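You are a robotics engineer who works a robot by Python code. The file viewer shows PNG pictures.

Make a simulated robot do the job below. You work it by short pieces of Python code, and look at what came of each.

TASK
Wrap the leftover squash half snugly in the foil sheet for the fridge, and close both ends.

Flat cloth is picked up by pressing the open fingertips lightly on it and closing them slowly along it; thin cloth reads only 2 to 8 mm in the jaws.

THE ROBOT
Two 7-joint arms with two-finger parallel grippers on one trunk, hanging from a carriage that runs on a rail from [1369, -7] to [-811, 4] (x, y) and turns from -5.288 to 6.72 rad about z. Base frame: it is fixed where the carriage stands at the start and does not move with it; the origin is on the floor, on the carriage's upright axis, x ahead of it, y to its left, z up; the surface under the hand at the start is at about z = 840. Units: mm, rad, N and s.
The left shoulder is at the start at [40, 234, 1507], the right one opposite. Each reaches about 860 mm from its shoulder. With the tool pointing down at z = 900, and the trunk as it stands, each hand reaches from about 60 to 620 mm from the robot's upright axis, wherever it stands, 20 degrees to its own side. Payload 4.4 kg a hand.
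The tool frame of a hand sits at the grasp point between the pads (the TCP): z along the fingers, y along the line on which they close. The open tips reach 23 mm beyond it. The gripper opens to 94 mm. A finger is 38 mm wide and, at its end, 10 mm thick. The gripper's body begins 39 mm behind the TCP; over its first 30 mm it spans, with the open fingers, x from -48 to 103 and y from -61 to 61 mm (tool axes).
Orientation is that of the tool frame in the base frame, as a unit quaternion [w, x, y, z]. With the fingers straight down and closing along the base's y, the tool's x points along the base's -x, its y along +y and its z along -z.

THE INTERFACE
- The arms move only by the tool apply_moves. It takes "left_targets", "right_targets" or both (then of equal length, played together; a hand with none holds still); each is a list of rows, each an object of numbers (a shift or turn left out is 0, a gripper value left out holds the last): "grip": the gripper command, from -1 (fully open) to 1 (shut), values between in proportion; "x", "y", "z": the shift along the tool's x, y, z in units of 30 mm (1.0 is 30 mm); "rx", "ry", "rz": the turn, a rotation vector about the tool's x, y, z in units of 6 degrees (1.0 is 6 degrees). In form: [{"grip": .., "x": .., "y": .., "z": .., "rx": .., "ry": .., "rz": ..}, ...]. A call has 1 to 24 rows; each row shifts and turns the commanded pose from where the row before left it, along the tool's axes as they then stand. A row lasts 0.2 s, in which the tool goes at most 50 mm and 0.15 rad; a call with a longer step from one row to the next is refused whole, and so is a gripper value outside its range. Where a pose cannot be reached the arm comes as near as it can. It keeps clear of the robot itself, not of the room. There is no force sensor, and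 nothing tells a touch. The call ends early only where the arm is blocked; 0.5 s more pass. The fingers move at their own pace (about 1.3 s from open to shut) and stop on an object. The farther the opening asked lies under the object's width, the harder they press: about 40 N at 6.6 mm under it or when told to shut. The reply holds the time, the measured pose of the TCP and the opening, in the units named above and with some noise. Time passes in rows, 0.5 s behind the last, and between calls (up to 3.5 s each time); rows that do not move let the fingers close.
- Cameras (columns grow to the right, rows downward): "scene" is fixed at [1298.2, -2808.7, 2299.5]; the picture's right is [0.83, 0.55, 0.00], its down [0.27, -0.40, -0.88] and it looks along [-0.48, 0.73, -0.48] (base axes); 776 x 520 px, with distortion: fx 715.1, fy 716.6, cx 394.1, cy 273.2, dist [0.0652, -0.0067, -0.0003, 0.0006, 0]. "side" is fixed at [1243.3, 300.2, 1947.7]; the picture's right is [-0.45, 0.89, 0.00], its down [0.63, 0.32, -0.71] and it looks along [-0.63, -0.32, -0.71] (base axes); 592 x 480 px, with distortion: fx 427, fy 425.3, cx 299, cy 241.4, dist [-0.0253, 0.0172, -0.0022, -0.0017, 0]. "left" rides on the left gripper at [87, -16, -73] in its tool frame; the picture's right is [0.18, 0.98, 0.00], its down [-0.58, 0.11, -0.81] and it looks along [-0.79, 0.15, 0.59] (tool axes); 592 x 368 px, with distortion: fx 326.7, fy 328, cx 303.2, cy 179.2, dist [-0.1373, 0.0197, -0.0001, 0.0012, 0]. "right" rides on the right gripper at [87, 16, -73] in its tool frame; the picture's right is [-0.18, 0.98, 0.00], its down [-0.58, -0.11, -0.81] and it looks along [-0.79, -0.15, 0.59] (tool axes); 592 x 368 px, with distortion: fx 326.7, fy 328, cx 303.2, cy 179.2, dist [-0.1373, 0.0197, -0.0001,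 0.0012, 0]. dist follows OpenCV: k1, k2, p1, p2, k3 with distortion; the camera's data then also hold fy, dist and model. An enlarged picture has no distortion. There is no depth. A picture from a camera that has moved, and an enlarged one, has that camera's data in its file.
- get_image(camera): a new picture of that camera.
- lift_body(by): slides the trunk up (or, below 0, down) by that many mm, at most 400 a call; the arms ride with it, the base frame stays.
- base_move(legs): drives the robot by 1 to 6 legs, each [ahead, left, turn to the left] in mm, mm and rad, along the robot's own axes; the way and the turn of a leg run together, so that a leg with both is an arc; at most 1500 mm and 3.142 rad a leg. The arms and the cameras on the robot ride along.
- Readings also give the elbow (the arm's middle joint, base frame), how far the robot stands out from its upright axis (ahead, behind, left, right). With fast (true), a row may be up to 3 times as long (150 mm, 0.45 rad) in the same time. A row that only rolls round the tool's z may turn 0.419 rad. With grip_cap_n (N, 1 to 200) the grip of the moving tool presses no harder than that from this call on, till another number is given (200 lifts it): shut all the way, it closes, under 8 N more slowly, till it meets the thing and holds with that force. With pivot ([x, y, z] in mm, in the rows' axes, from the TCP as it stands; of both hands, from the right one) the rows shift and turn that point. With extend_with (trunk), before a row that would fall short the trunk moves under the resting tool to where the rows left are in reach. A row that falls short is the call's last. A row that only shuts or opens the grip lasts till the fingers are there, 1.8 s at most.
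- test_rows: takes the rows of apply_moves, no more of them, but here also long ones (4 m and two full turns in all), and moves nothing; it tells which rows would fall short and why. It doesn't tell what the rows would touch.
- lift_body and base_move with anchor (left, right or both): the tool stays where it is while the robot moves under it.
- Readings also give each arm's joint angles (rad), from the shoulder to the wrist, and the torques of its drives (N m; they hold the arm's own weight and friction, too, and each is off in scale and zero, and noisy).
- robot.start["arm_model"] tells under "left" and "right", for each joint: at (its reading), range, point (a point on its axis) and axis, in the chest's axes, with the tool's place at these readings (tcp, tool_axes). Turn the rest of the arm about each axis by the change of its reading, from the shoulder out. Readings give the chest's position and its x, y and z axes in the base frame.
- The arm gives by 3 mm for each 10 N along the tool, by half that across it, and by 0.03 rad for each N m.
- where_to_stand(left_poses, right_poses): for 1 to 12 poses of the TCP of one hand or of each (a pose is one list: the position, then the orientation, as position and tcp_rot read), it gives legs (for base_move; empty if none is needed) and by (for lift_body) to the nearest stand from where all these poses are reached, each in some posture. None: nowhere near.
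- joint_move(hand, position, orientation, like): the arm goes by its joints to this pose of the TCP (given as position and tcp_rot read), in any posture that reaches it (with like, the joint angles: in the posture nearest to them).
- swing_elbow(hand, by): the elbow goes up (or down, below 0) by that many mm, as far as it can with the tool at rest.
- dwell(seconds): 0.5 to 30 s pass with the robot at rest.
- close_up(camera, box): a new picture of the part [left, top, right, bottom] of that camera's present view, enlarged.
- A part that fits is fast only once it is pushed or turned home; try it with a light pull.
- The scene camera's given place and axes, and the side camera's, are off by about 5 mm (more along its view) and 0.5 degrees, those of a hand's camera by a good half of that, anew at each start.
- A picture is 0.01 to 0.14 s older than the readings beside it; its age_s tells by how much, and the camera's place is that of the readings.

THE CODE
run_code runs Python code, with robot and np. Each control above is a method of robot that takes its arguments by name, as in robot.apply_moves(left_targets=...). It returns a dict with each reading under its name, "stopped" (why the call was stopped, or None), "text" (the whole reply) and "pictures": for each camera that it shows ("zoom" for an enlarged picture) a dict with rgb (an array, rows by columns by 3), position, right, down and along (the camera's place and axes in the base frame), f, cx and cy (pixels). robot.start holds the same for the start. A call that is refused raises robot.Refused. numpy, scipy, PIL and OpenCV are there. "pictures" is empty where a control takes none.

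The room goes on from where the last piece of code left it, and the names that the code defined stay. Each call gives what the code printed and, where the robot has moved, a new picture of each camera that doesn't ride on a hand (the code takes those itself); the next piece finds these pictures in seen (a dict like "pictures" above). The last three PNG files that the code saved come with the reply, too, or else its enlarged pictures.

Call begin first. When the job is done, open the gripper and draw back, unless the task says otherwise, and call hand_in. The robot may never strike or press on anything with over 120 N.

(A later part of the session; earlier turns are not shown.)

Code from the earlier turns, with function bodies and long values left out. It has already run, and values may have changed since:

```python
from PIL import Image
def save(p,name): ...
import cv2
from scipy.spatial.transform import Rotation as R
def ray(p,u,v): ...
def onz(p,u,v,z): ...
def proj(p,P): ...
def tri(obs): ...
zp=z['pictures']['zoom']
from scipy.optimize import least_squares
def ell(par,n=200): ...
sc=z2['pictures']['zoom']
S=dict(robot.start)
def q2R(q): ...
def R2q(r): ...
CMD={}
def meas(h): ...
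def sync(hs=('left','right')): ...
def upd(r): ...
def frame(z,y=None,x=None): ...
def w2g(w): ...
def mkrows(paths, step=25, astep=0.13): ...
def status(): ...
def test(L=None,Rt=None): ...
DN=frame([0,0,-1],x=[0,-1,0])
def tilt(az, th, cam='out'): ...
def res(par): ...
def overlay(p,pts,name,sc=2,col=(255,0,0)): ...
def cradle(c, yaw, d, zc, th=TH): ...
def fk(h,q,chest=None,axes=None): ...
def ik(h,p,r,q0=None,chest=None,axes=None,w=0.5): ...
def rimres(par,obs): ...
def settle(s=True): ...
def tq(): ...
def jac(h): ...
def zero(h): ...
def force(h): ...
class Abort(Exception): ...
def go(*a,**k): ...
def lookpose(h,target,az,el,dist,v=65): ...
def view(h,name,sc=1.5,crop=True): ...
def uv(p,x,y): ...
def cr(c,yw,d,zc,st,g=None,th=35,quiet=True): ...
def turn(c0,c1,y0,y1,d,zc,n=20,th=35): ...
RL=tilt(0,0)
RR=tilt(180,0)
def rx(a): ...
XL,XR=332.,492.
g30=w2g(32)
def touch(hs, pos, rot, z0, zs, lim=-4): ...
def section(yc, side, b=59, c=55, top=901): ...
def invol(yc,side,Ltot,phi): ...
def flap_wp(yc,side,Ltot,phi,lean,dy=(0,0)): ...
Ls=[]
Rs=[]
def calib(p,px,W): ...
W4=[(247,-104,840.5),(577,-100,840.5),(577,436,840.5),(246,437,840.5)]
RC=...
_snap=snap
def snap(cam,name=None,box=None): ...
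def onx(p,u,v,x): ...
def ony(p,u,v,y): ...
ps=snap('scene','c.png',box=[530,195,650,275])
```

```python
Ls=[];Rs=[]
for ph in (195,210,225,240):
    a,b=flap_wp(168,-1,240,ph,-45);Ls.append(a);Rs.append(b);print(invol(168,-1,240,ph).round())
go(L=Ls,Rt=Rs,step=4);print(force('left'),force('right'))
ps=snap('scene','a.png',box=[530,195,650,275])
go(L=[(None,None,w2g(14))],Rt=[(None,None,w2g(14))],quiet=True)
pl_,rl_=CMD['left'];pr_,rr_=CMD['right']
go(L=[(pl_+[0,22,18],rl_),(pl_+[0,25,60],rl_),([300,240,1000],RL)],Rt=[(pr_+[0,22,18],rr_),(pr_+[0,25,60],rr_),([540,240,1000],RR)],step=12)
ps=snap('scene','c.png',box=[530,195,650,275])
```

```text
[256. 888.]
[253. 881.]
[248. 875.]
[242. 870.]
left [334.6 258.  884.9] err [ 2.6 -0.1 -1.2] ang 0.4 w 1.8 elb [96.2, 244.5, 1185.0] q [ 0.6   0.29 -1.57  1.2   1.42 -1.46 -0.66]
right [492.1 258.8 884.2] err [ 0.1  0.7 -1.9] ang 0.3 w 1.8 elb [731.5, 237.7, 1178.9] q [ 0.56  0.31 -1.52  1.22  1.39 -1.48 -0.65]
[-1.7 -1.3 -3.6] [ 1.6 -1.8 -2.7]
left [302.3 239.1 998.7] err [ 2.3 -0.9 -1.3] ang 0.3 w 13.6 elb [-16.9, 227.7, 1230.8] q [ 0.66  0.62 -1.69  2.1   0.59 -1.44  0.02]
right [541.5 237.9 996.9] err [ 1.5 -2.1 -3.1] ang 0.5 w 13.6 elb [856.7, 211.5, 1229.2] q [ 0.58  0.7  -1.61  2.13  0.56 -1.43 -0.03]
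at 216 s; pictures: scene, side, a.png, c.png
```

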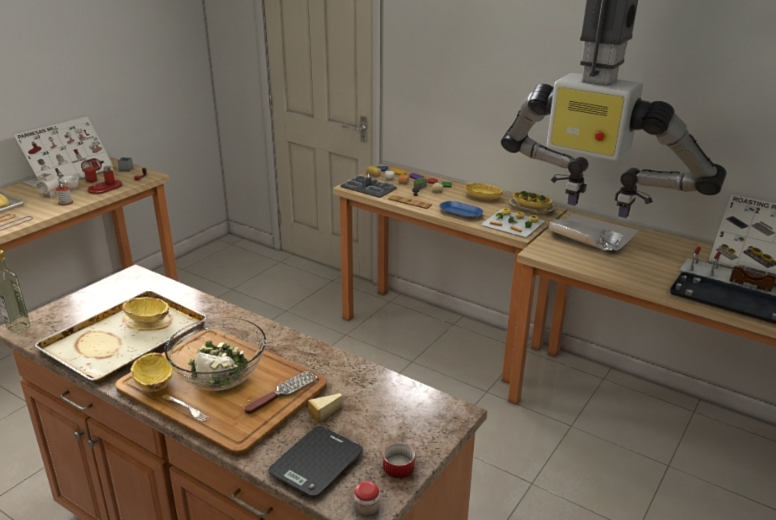

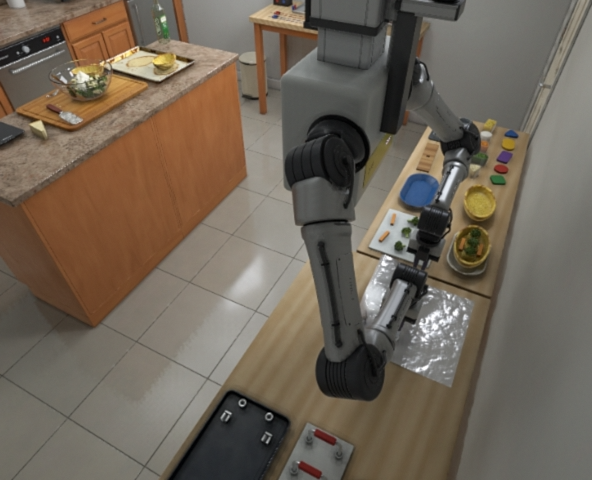

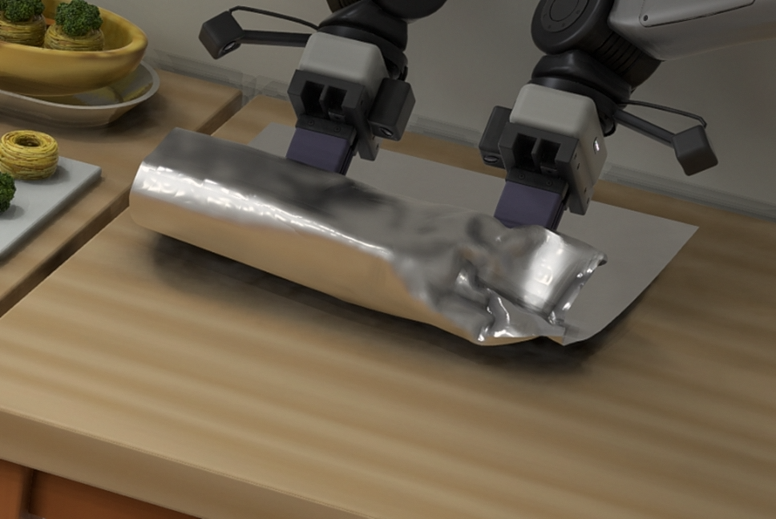

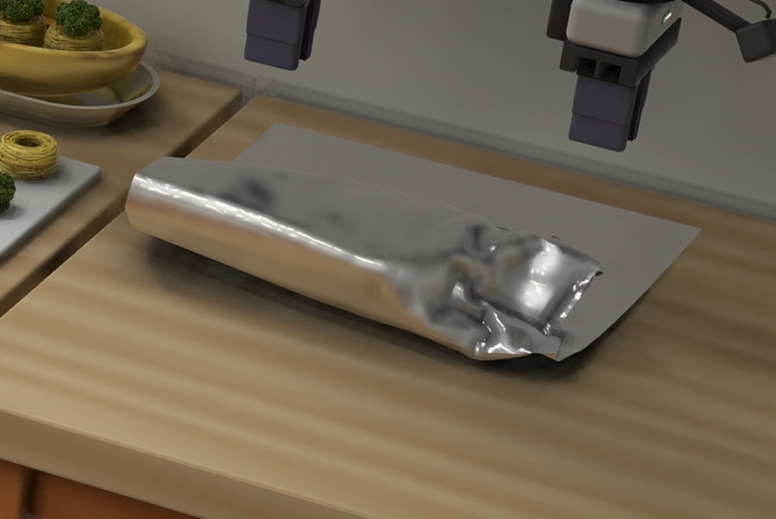

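```python
lkL=lookpose('left',[330,185,870],0,28,300);lkR=lookpose('right',[500,185,870],180,28,300);print(lkL[0],lkR[0])
test(L=[lkL],Rt=[lkR])
go(L=[(lkL[0]+[20,0,30],lkL[1],-1),lkL],Rt=[(lkR[0]+[-20,0,30],lkR[1],-1),lkR],step=25);settle()
pL=view('left','a.png',2);pR=view('right','b.png',2);ps=snap('side','c.png',box=[330,230,490,390])
```

```text
[177.1 190.1 986.6] [652.7 185.1 987. ]
every row is in reach
left [177.5 187.7 983.5] err [ 0.4 -2.4 -3.1] ang 0.2 w 94.1 elb [-146.7, 129.6, 1329.1] q [ 0.59  1.13 -1.78  2.12  0.73 -0.55 -0.47]
right [652.4 183.7 983.3] err [-0.3 -1.4 -3.7] ang 0.3 w 94.0 elb [971.5, 127.8, 1330.3] q [ 0.51  1.16 -1.7   2.12  0.78 -0.55 -0.57]
at 219 s; pictures: scene, side, a.png, b.png, c.png
```

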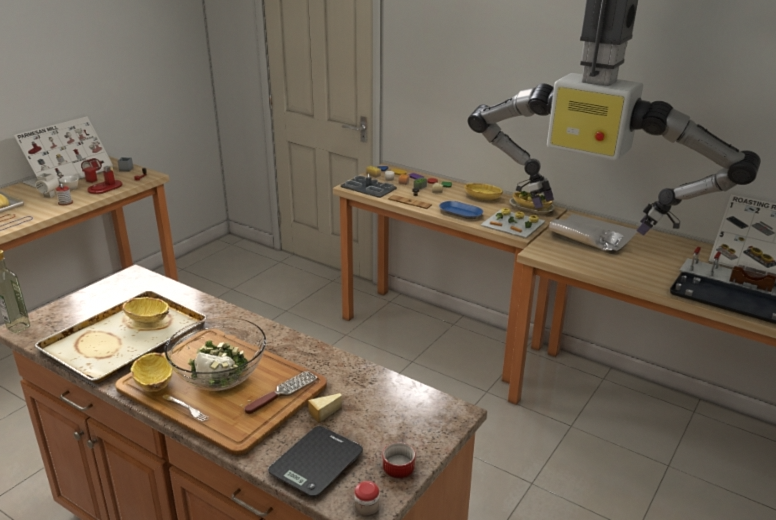

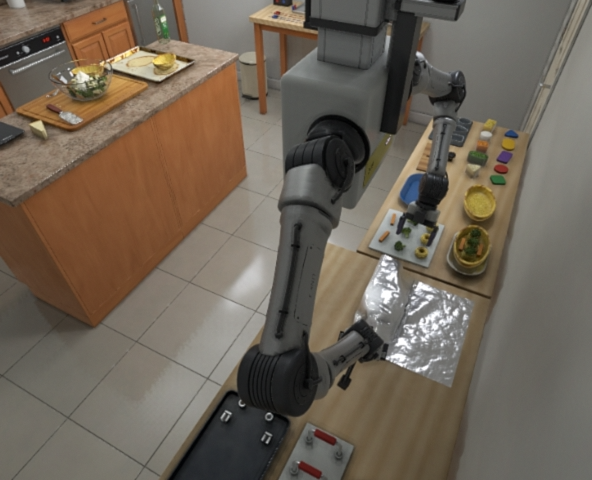

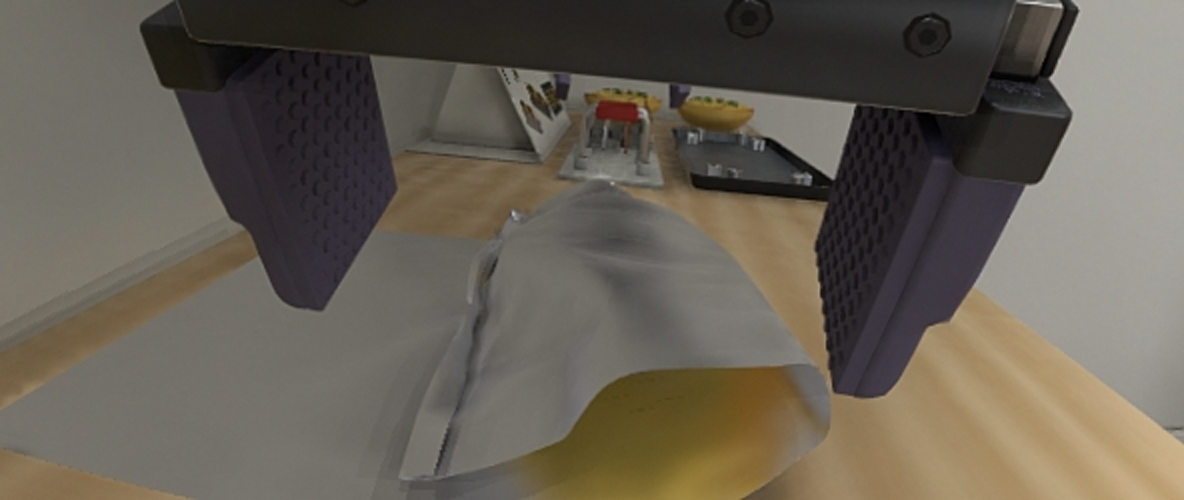

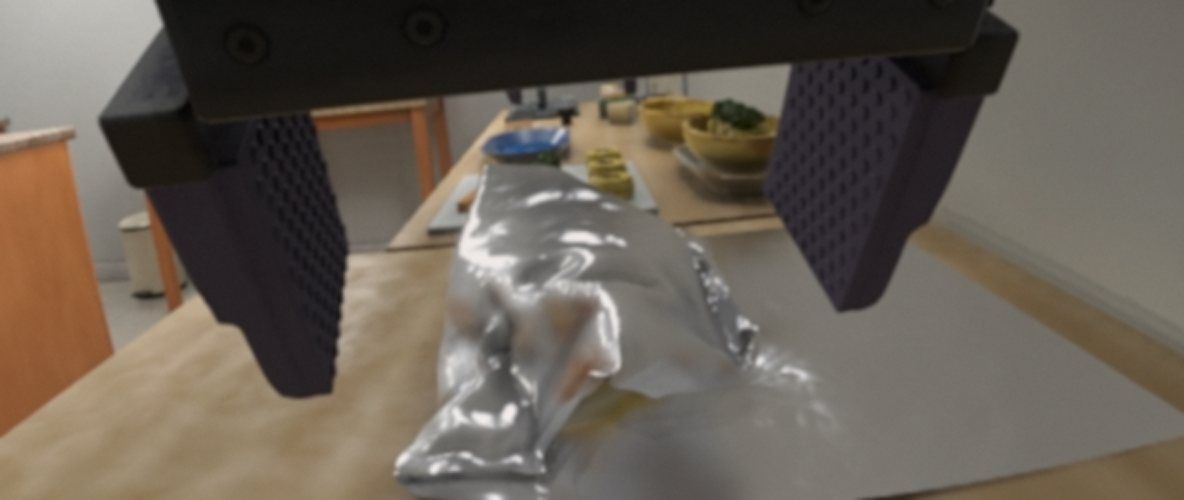

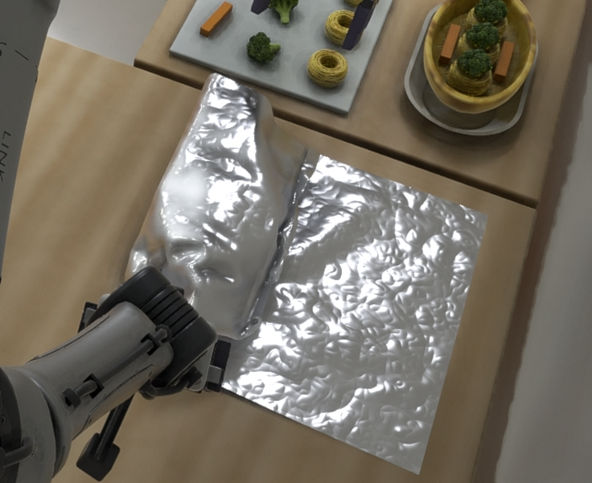

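```python
print('mouth',[onx(pL,*uv(pL,x,y),248)[1:] for x,y in [(750,498),(828,425),(810,366),(640,372),(600,392),(565,440),(500,468),(440,475),(402,478)]])
print('corner far-left',onz(pL,*uv(pL,0,440),840.5),onz(ps,487,213,840.5),onz(ps,419,474,840.5))
print('tail', tri([(pL,*uv(pL,515,212)),(pR,*uv(pR,752,325))]),tri([(pL,*uv(pL,515,212)),(ps,255,322)]),tri([(pL,*uv(pL,402,478)),(ps,305,152)]),tri([(pL,*uv(pL,810,366)),(ps,216,73)]))
print('peak',tri([(pL,*uv(pL,600,180)),(pR,*uv(pR,590,285))]))
lk=lookpose('right',[420,200,870],215,35,330);print(lk[0],ik('right',*lk))
lk2=lookpose('left',[412,180,880],90,70,330);print(lk2[0],ik('left',*lk2))
go(L=[([250,150,1060],DN),lk2],Rt=[([660,230,1010],None),lk],step=25);settle()
pL=view('left','a.png',2);pR=view('right','b.png',2)
```

```text
mouth [array([127. , 868.7]), array([106.6, 897.6]), array([116. , 917.4]), array([167.5, 910.5]), array([179. , 902.4]), array([188.5, 884. ]), array([208.7, 870.6]), array([228.5, 864.7]), array([241.5, 861.2])]
corner far-left [247.  409.2 840.5] [243.8 429.3 840.5] [575.3 431.4 840.5]
tail (array([515.2, 250.4, 882.7]), [3.1, 3.1]) (array([516.7, 248.9, 880.8]), [1.0, 1.0]) (array([258.9, 237.5, 852.7]), [7.2, 7.2]) (array([251.9, 114.1, 915.6]), [0.4, 0.4])
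peak (array([517.4, 187.9, 910. ]), [1.0, 1.0])
[ 552.9  292.3 1022. ] (array([ 0.88,  0.79, -1.74,  2.  ,  1.15, -1.03, -1.07]), 0.0, array([ 886.,  262., 1303.]))
[ 412.9  134.5 1097.3] (array([ 0.48,  0.25, -1.53,  2.23,  0.8 , -1.96,  1.57]), 0.0, array([ 111.,  206., 1161.]))
left [ 413.9  136.  1099.7] err [1.  1.5 2.4] ang 0.4 w 94.1 elb [111.3, 203.4, 1156.0] q [ 0.47  0.25 -1.51  2.22  0.81 -1.97  1.56]
right [ 554.1  292.5 1024.8] err [1.2 0.2 2.8] ang 0.1 w 94.0 elb [887.2, 268.8, 1311.7] q [ 0.92  0.79 -1.79  2.01  1.16 -1.01 -1.06]
at 224 s; pictures: scene, side, a.png, b.png
```

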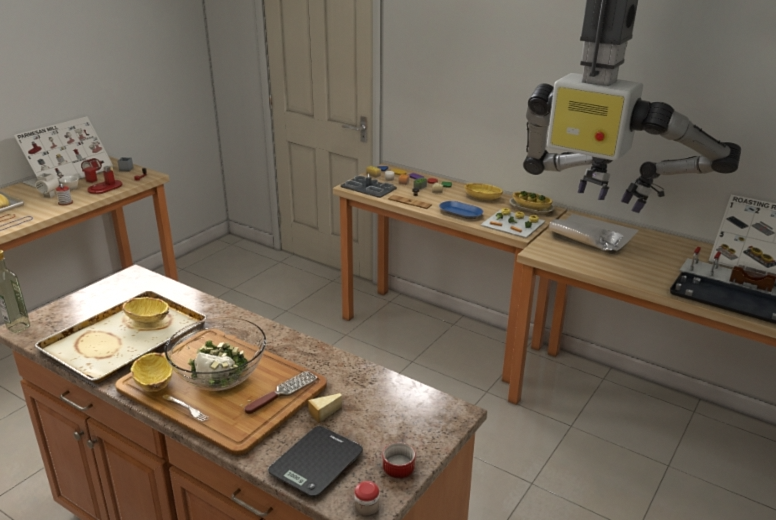

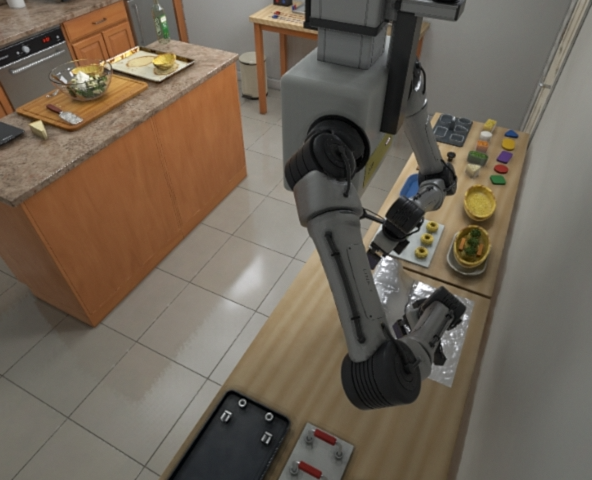

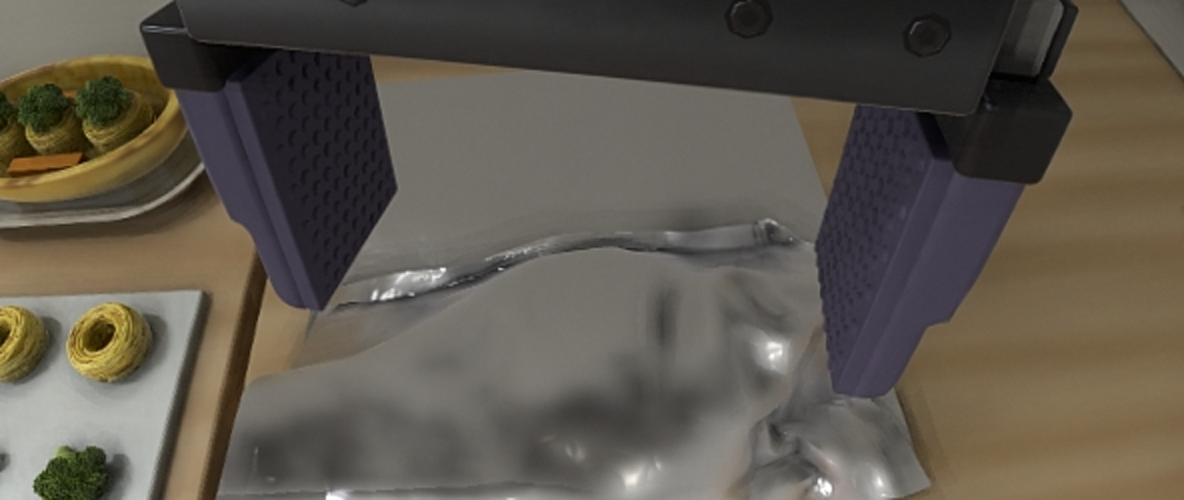

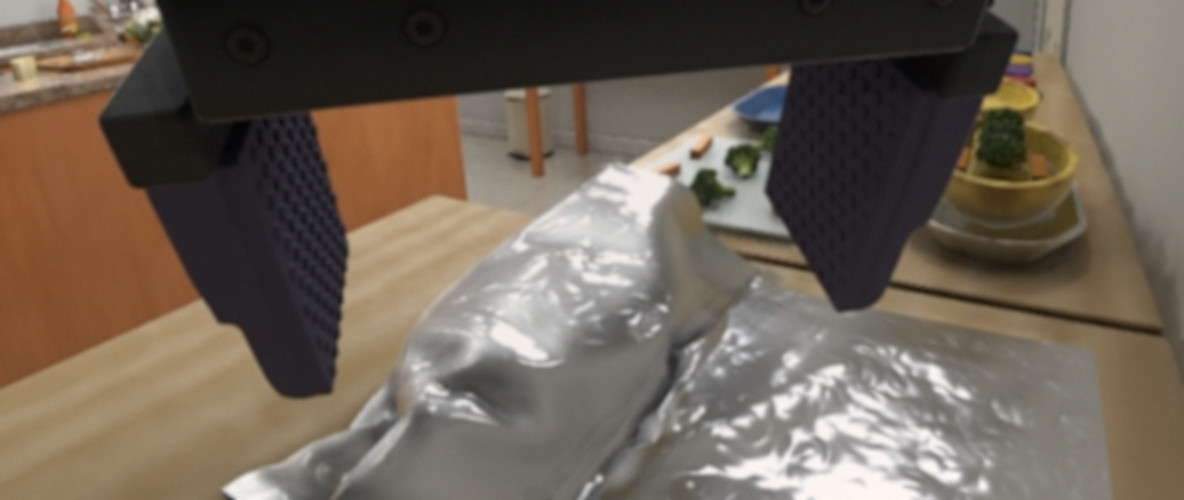

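```python
go(L=[([XL,260,1020],RL,g30),([XL,400,920],RL),([XL,412,880],RL)],Rt=[([XR+20,290,1000],RR,g30),([XR,400,920],RR),([XR,412,880],RR)],step=20);settle();print(S['stands out'])
pL=snap('left','a.png');pR=snap('right','b.png')
```

```text
left [333.1 413.5 879.5] err [ 1.1  1.5 -0.5] ang 0.5 w 32.0 elb [99.9, 313.4, 1246.6] q [ 0.89  0.28 -1.91  1.25  0.98 -0.94 -0.3 ]
right [494.4 411.3 879.3] err [ 2.4 -0.7 -0.7] ang 0.0 w 32.0 elb [737.5, 287.1, 1218.4] q [ 0.74  0.34 -1.65  1.27  0.85 -1.06 -0.39]
[465.0, 94.0, 391.0, 402.0]
at 230 s; pictures: scene, side, a.png, b.png
```

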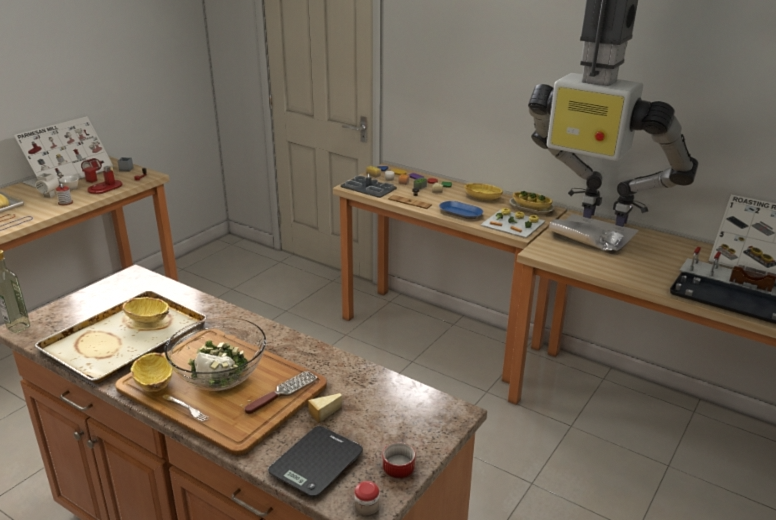

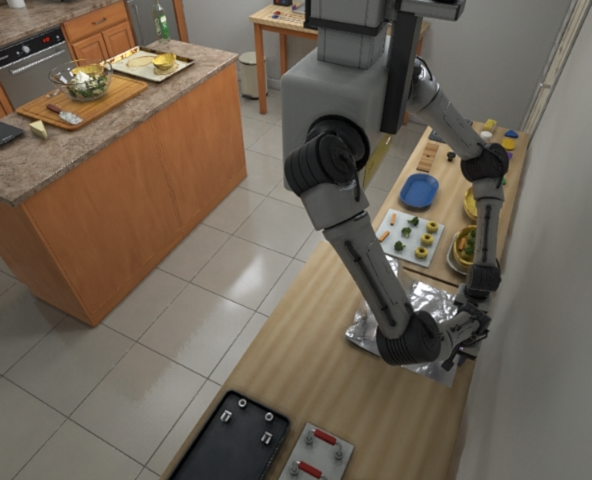

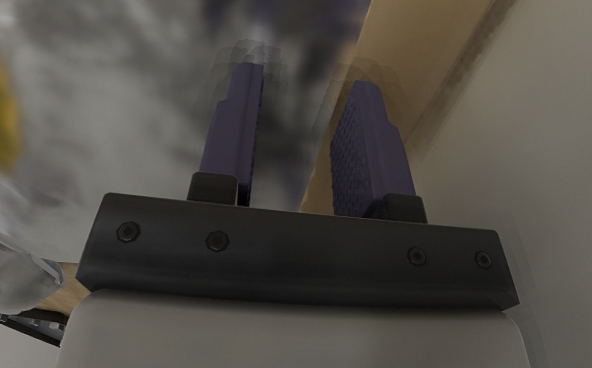

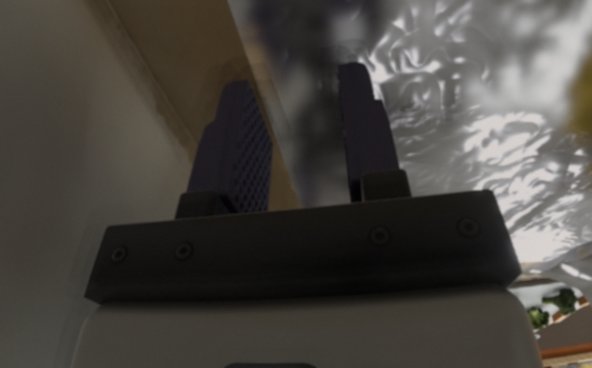

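```python
eL=[onz(pL,369,5,841),onz(pL,350,60,841),onz(pL,299,208,841)];eR=[onz(pR,229,5,841),onz(pR,250,70,841),onz(pR,299,203,841)];print(eL,eR)
yl=eL[1][1]+1.5-16;yr=eR[1][1]+1.5-16
zc=touch(['left','right'],{'left':(XL,yl),'right':(XR,yr)},{'left':RL,'right':RR},868,(865,864,863,862,861,860))
zl,zr=zc['left'],zc['right']
go(L=[([XL,yl-15,zl],RL,w2g(2),12),(None,None,None,1)],Rt=[([XR,yr-15,zr],RR,w2g(2),12),(None,None,None,1)],grip_cap_n=20)
go(L=[(None,None,1)],Rt=[(None,None,1)],quiet=True);print(S['left_grip_width'],S['right_grip_width'])
pL=snap('left','a.png');pR=snap('right','b.png');snap('scene','c.png',box=[530,185,660,275]);
```

```text
[array([291.8, 429.7, 841. ]), array([314.7, 429.5, 841. ]), array([428.2, 428.5, 841. ])] [array([535.2, 431. , 841. ]), array([507.7, 431.9, 841. ]), array([405.6, 431.9, 841. ])]
left 865 [330.8, 415.2, 865.4] [ 1.6  1.5 -3.6]
right 865 [488.4, 418.7, 865.0] [-1.7  1.  -1.7]
left 864 [331.6, 415.1, 865.3] [ 1.7  1.4 -3.4]
right 864 [489.2, 417.2, 864.3] [-1.9  3.  -4.6]
left 863 [331.8, 415.2, 864.9] [-0.  -0.2 -1. ]
right 864 [489.2, 417.2, 864.4] [-1.9  2.5 -4.5]
left 862 [331.8, 415.1, 864.8] [ 1.7  0.3 -5.1]
right 864 [489.2, 417.3, 864.3] [-2.1  2.1 -3.1]
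left [330.9 401.2 862.9] err [-1.1  1.2  0.9] ang 0.5 w 1.8 elb [101.3, 306.2, 1235.1] q [ 0.85  0.27 -1.91  1.22  0.97 -0.92 -0.3 ]
right [490.4 405.1 864.9] err [-1.6  2.7  0.9] ang 0.2 w 1.9 elb [732.4, 278.3, 1209.3] q [ 0.72  0.32 -1.66  1.24  0.83 -1.03 -0.39]
1.5 1.5
at 238 s; pictures: scene, side, a.png, b.png, c.png
```

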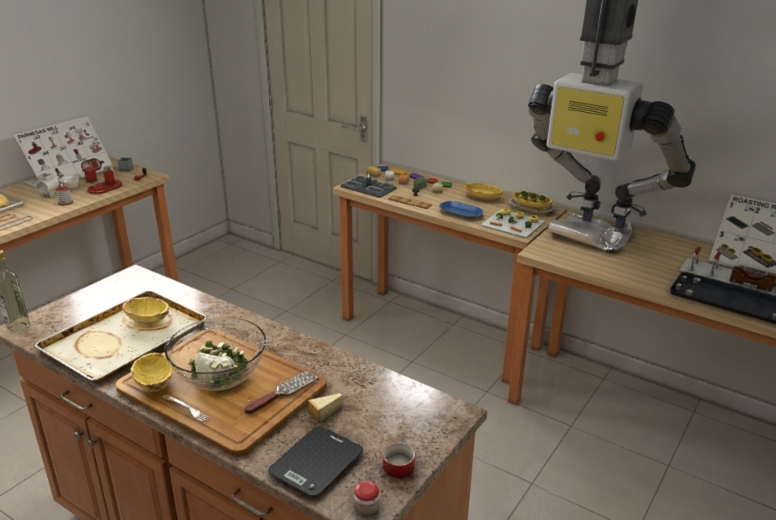

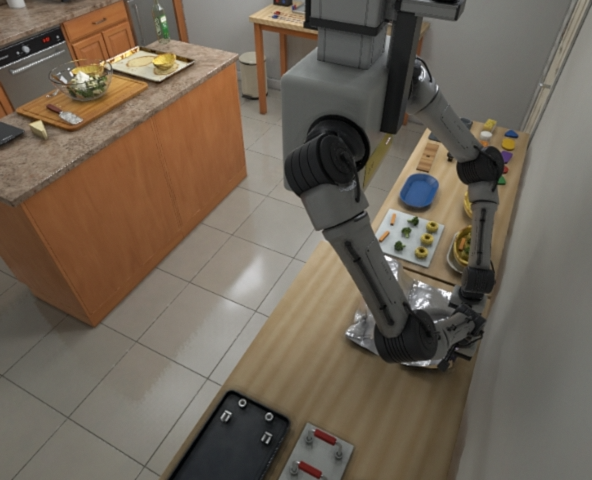

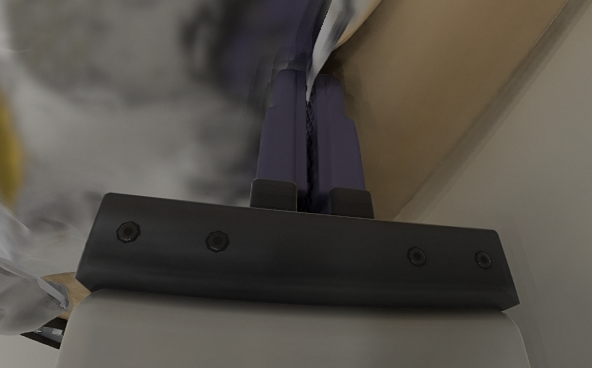

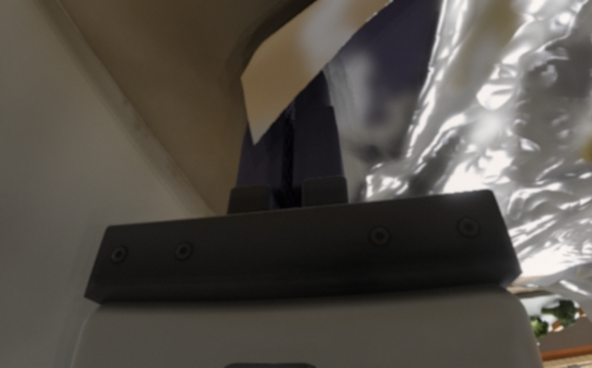

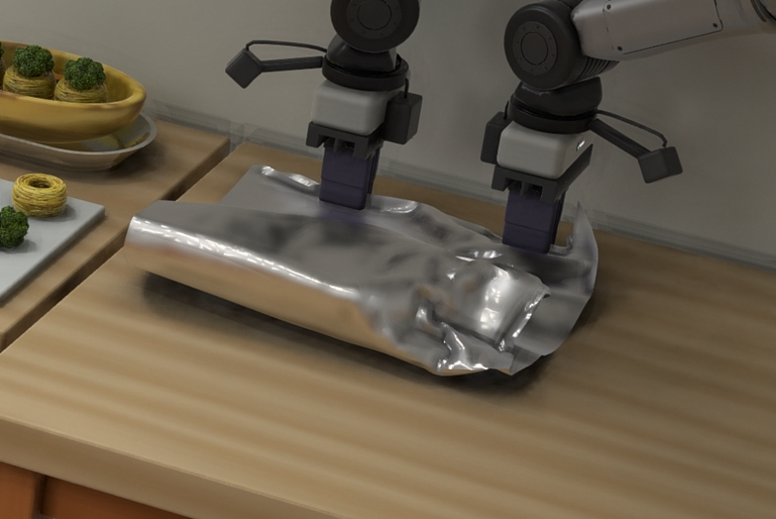

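```python
Ls=[];Rs=[]
for ph in (5,10,20,30,40,50,60,70,80,90):
    k=max(0,1-ph/60);a,b=flap_wp(164,1,237-ph/15,ph,0,(-1*k,1.5*k));Ls.append(a);Rs.append(b)
go(L=Ls,Rt=Rs,step=12)
pL=snap('left','a.png');pR=snap('right','b.png');snap('scene','c.png',box=[520,160,680,275]);
```

```text
left [ 333.2  224.8 1059. ] err [1.2 1.8 0.9] ang 0.4 w 1.5 elb [24.7, 310.5, 1284.9] q [ 0.97  0.49 -1.96  2.24  0.74 -1.44  0.34]
right [ 489.3  224.9 1057.3] err [-2.7  1.9 -0.8] ang 0.3 w 1.5 elb [810.7, 264.3, 1238.0] q [ 0.74  0.56 -1.72  2.25  0.66 -1.59  0.18]
at 245 s; pictures: scene, side, a.png, b.png, c.png
```

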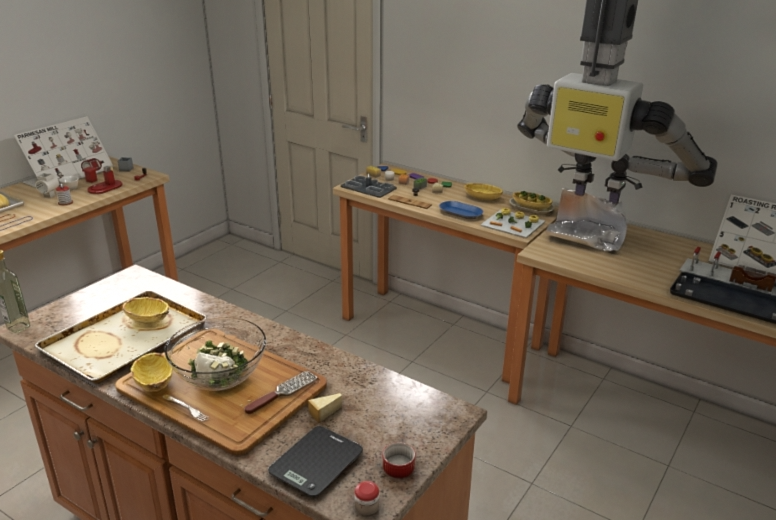

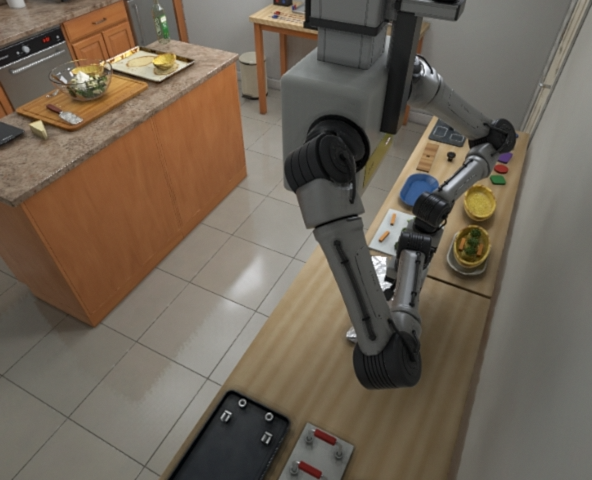

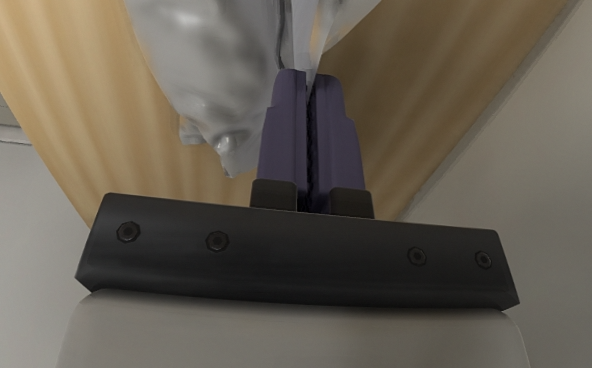

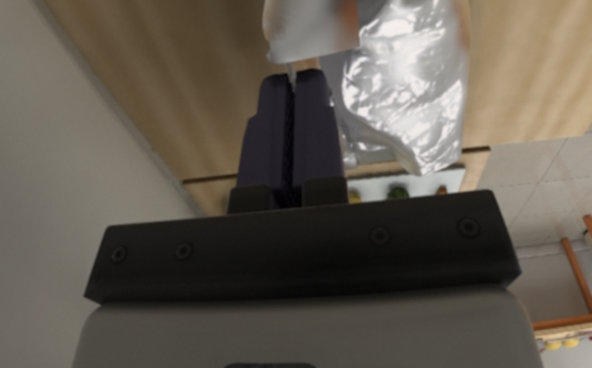

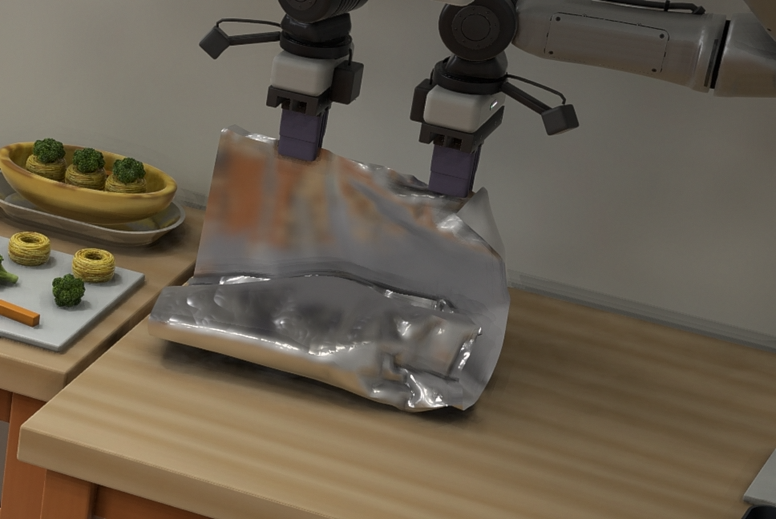

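```python
ps=snap('scene',None,box=[520,160,680,275]);print([onx(ps,u,v,250) for u,v in[(150,318),(165,287),(195,277),(222,130)]])
Ls=[];Rs=[]
for ph in (95,105,115,125,135,145,155,165):
    a,b=flap_wp(164,1,225,ph,min(55,(ph-90)*0.75));Ls.append(a);Rs.append(b)
test(L=Ls,Rt=Rs)
go(L=Ls,Rt=Rs,step=10)
pL=snap('left','a.png');pR=snap('right','b.png');ps=snap('scene','c.png',box=[520,180,680,285]);
```

```text
[array([250. ,  84. , 883.9]), array([250. , 115.9, 906.6]), array([250. , 202.1, 885.4]), array([ 250. ,  222.5, 1043.4])]
every row is in reach
left [332.7  76.  945.2] err [0.7 0.9 1.9] ang 0.5 w 1.5 elb [75.6, 116.6, 1136.6] q [ 0.29  0.34 -2.23  1.81 -0.77 -1.91  0.54]
right [489.   76.1 944.7] err [-3.   1.   1.4] ang 0.4 w 1.5 elb [772.7, 70.8, 1135.3] q [ 0.12  0.42 -2.    1.8  -0.93 -1.78  0.43]
at 250 s; pictures: scene, side, a.png, b.png, c.png
```

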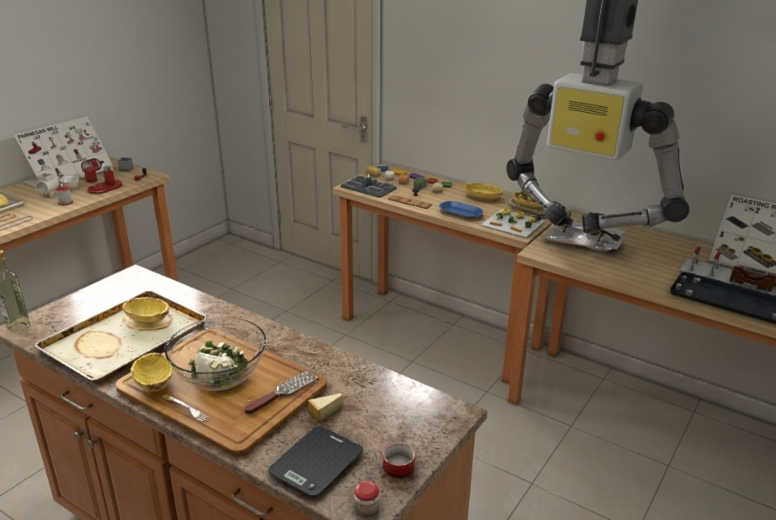

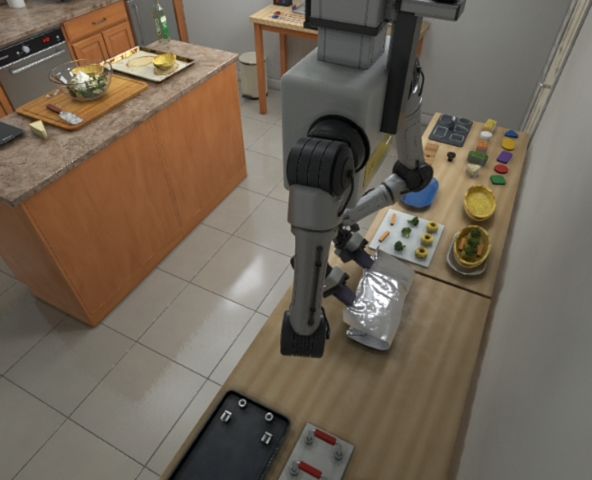

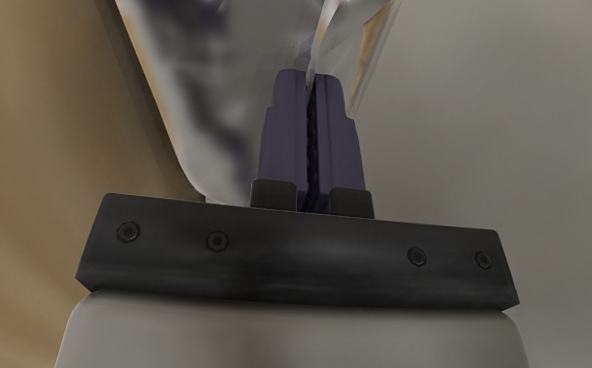

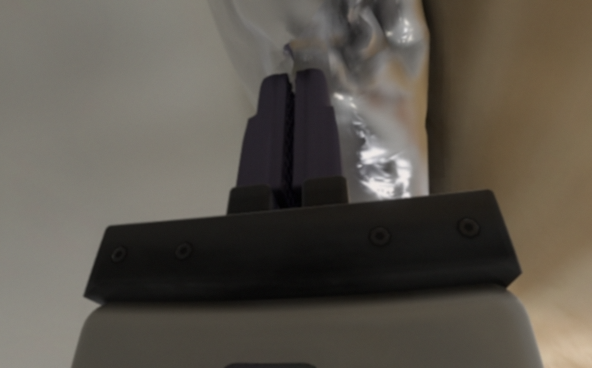

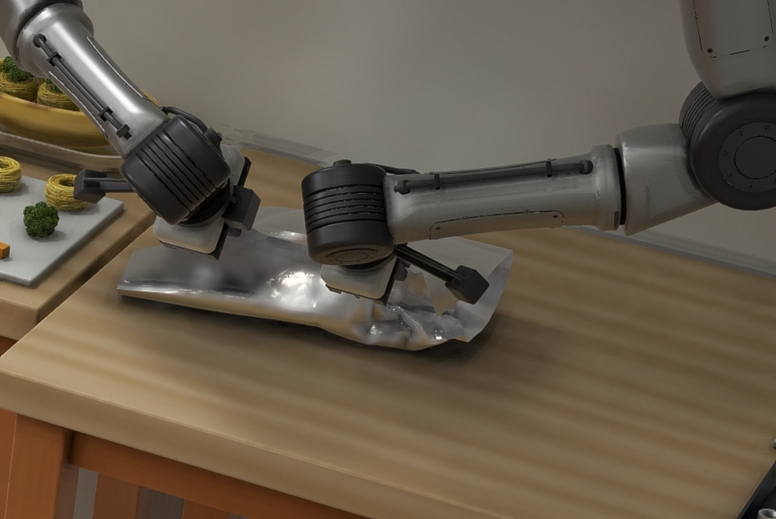

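```python
print([onx(ps,u,v,250) for u,v in[(118,288),(132,252)]],[onx(ps,u,v,575) for u,v in[(512,250),(500,305),(470,340)]])
pd=snap('side','a.png',box=[320,235,440,360]);ps2=snap('scene','b.png',box=[535,205,635,272]);tq()
```

```text
[array([250. ,  66.7, 850.7]), array([250. ,  91.5, 878.4])] [array([575. , 175.5, 937.9]), array([575. , 169.7, 884.6]), array([575. ,  86.3, 883.5])]
tq [ 1.1  0.3  0.2  7.  -0.7 -0.4  0. ] [-0.3  1.2 -1.1  8.1 -0.8 -0.1 -0. ]
at 250 s; pictures: a.png, b.png
```

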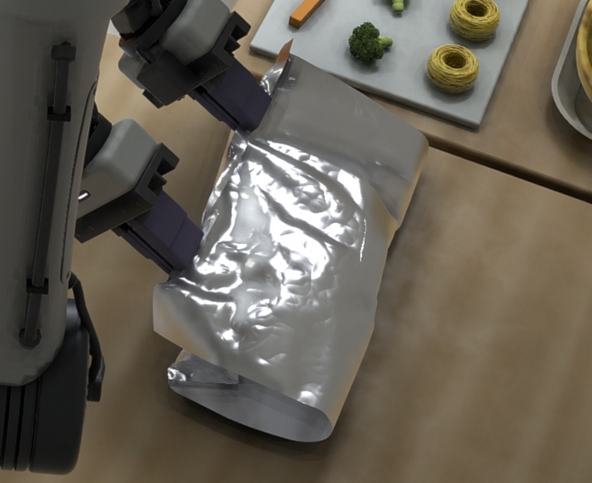

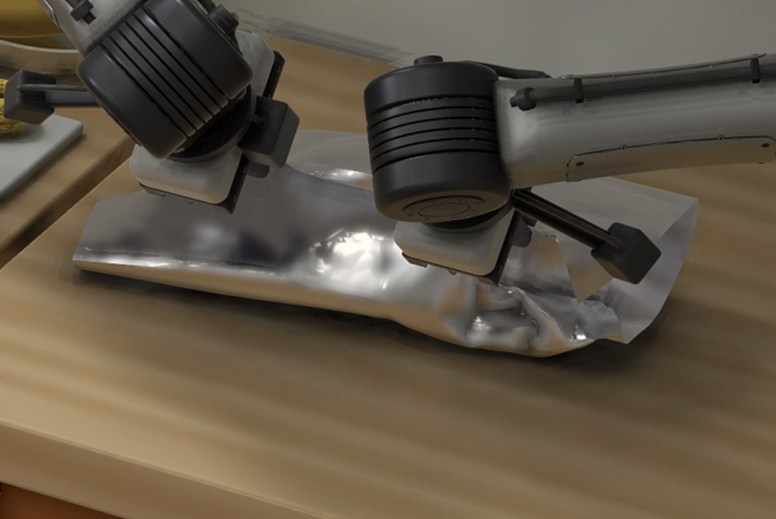

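```python
print('R far top',tri([(pd,333,422),(ps2,697,199)]))
print('R mouth side x=575',[onx(pd,u,v,575)[1:] for u,v in[(155,328),(215,368),(300,402),(333,422),(325,440),(290,440),(220,415),(170,388)]])
print('R mouth scene x=575',[onx(ps2,u,v,575)[1:] for u,v in[(697,199),(690,250),(668,295),(630,343),(590,343),(580,303)]])
print('L edge side x=250',[onx(pd,u,v,250)[1:] for u,v in[(291,40),(292,56),(360,92),(415,128),(429,146)]])
print('L edge scene x=250',[onx(ps2,u,v,250)[1:] for u,v in[(72,265),(97,203),(130,194),(300,131)]])
print('far silhouette',[[onz(pd,u,v,zz) for zz in (880,920)] for u,v in[(400,225),(378,295),(360,370)]])
```

```text
R far top (array([561.7, 240.9, 906.1]), [2.7, 2.7])
R mouth side x=575 [array([101.9, 945.6]), array([150.9, 927.3]), array([215.9, 929.1]), array([241.8, 921.6]), array([239.9, 895.6]), array([215.7, 877. ]), array([161.1, 870.8]), array([119.8, 878.2])]
R mouth scene x=575 [array([176.7, 936.9]), array([182.8, 901.9]), array([151.9, 885.5]), array([ 86.8, 881.6]), array([  1. , 917.3]), array([-34.6, 956.6])]
L edge side x=250 [array([ 91.6, 946.9]), array([ 95.1, 928.7]), array([158.8, 914.2]), array([211.1, 894.6]), array([226.5, 879.1])]
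L edge scene x=250 [array([ 64.9, 846.9]), array([ 93.5, 876.5]), array([148.5, 861.1]), array([453.6, 787.9])]
far silhouette [[array([345.6, 229.5, 880. ]), array([379.2, 232.2, 920. ])], [array([421.6, 234.5, 880. ]), array([452.4, 237. , 920. ])], [array([495.2, 243.3, 880. ]), array([523.2, 245.4, 920. ])]]
at 250 s; pictures: none, as the robot has not moved
```

```python
go(L=[(None,None,w2g(16))],quiet=True)
p_,r_=CMD['left']
go(L=[(p_+r_.apply([0,0,-35]),r_),(p_+r_.apply([0,0,-50])+[-40,0,30],r_)],step=10,quiet=True)
lkL=lookpose('left',[330,150,885],0,10,290,v=55);print(lkL[0],ik('left',*lkL))
go(L=[([190,120,1010],tilt(0,25),-1),lkL],step=20);settle(False)
pL=view('left','a.png',2);ps2=snap('scene','b.png',box=[535,205,635,272]);pd=snap('side','c.png',box=[320,235,440,360])
```

```text
[158.  156.6 949.8] (array([ 0.62,  1.12, -1.99,  1.87, -0.59,  0.18,  0.82]), 0.0, array([-148.,  132., 1325.]))
left [157.3 155.6 951.9] err [-0.7 -1.   2.1] ang 0.5 w 93.4 elb [-135.7, 176.0, 1336.6] q [ 0.86  1.04 -2.32  1.87  0.41  0.17 -0.09]
right [488.7  76.5 942.6] err [-3.3  1.4 -0.7] ang 0.4 w 1.5 elb [773.2, 73.9, 1137.9] q [ 0.12  0.42 -2.    1.8  -0.93 -1.78  0.42]
at 257 s; pictures: scene, side, a.png, b.png, c.png
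```

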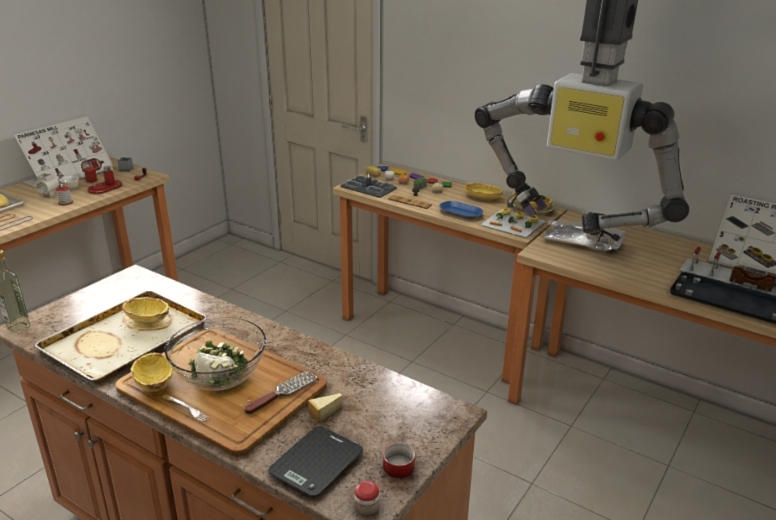

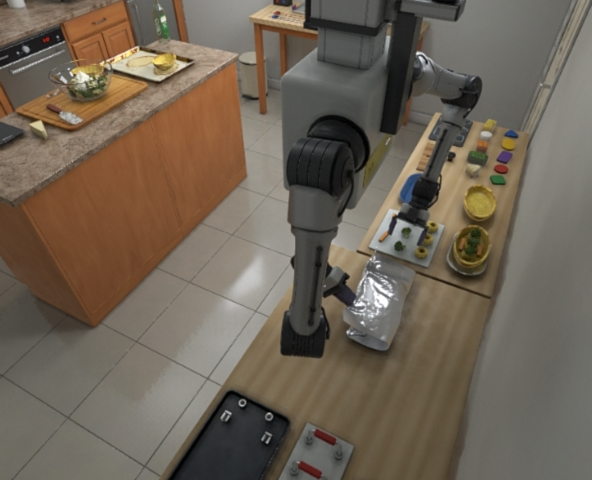

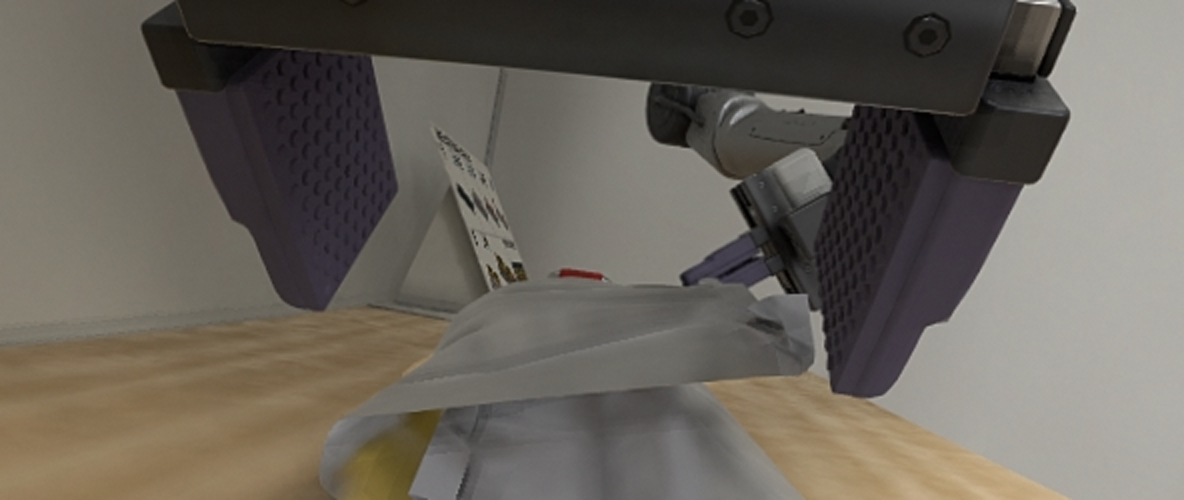

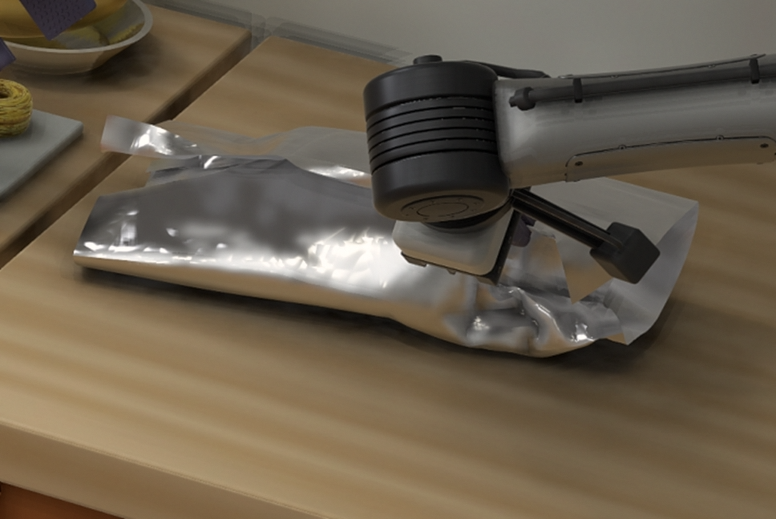

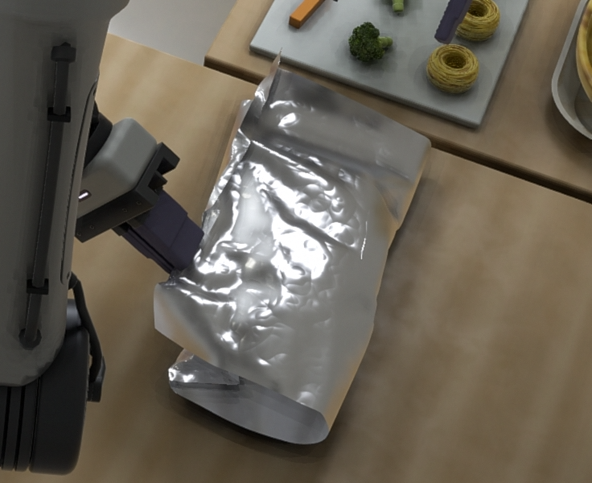

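```python
lkL=lookpose('left',[260,150,875],0,15,240,v=80);print(lkL[0],ik('left',*lkL))
go(L=[lkL],step=10);settle(False)
pL=view('left','a.png',2)
def grid_x(p,x,name,ys=range(40,261,20),zs=range(840,961,20)):
    im=np.array(Image.open(name));sc=p['_sc']
    for y in ys:
        for zz in zs:
            u,v=proj(p,[x,y,zz]);X=(591-u+.5)*sc;Y=(p['_h']-1-v+.5)*sc
            cv2.circle(im,(int(X),int(Y)),2,(255,0,0),-1)
            if zz==840 and y%40==0: cv2.putText(im,str(y),(int(X)-12,int(Y)+14),0,.45,(255,0,0),1)
    Image.fromarray(im).save('g.png')
grid_x(pL,250,'a.png')
```

```text
[142.7 155.1 933.9] (array([ 0.84,  1.05, -2.29,  1.88,  0.4 , -0.  , -0.1 ]), 0.0, array([-137.,  173., 1334.]))
left [143.5 155.6 935.8] err [0.8 0.5 1.9] ang 0.4 w 93.4 elb [-132.4, 171.2, 1334.3] q [ 0.84  1.05 -2.29  1.88  0.4   0.   -0.1 ]
right [488.7  77.1 942.6] err [-3.3  2.  -0.7] ang 0.4 w 1.5 elb [773.2, 73.9, 1137.9] q [ 0.12  0.42 -2.    1.8  -0.93 -1.78  0.42]
at 259 s; pictures: scene, side, a.png, g.png
```

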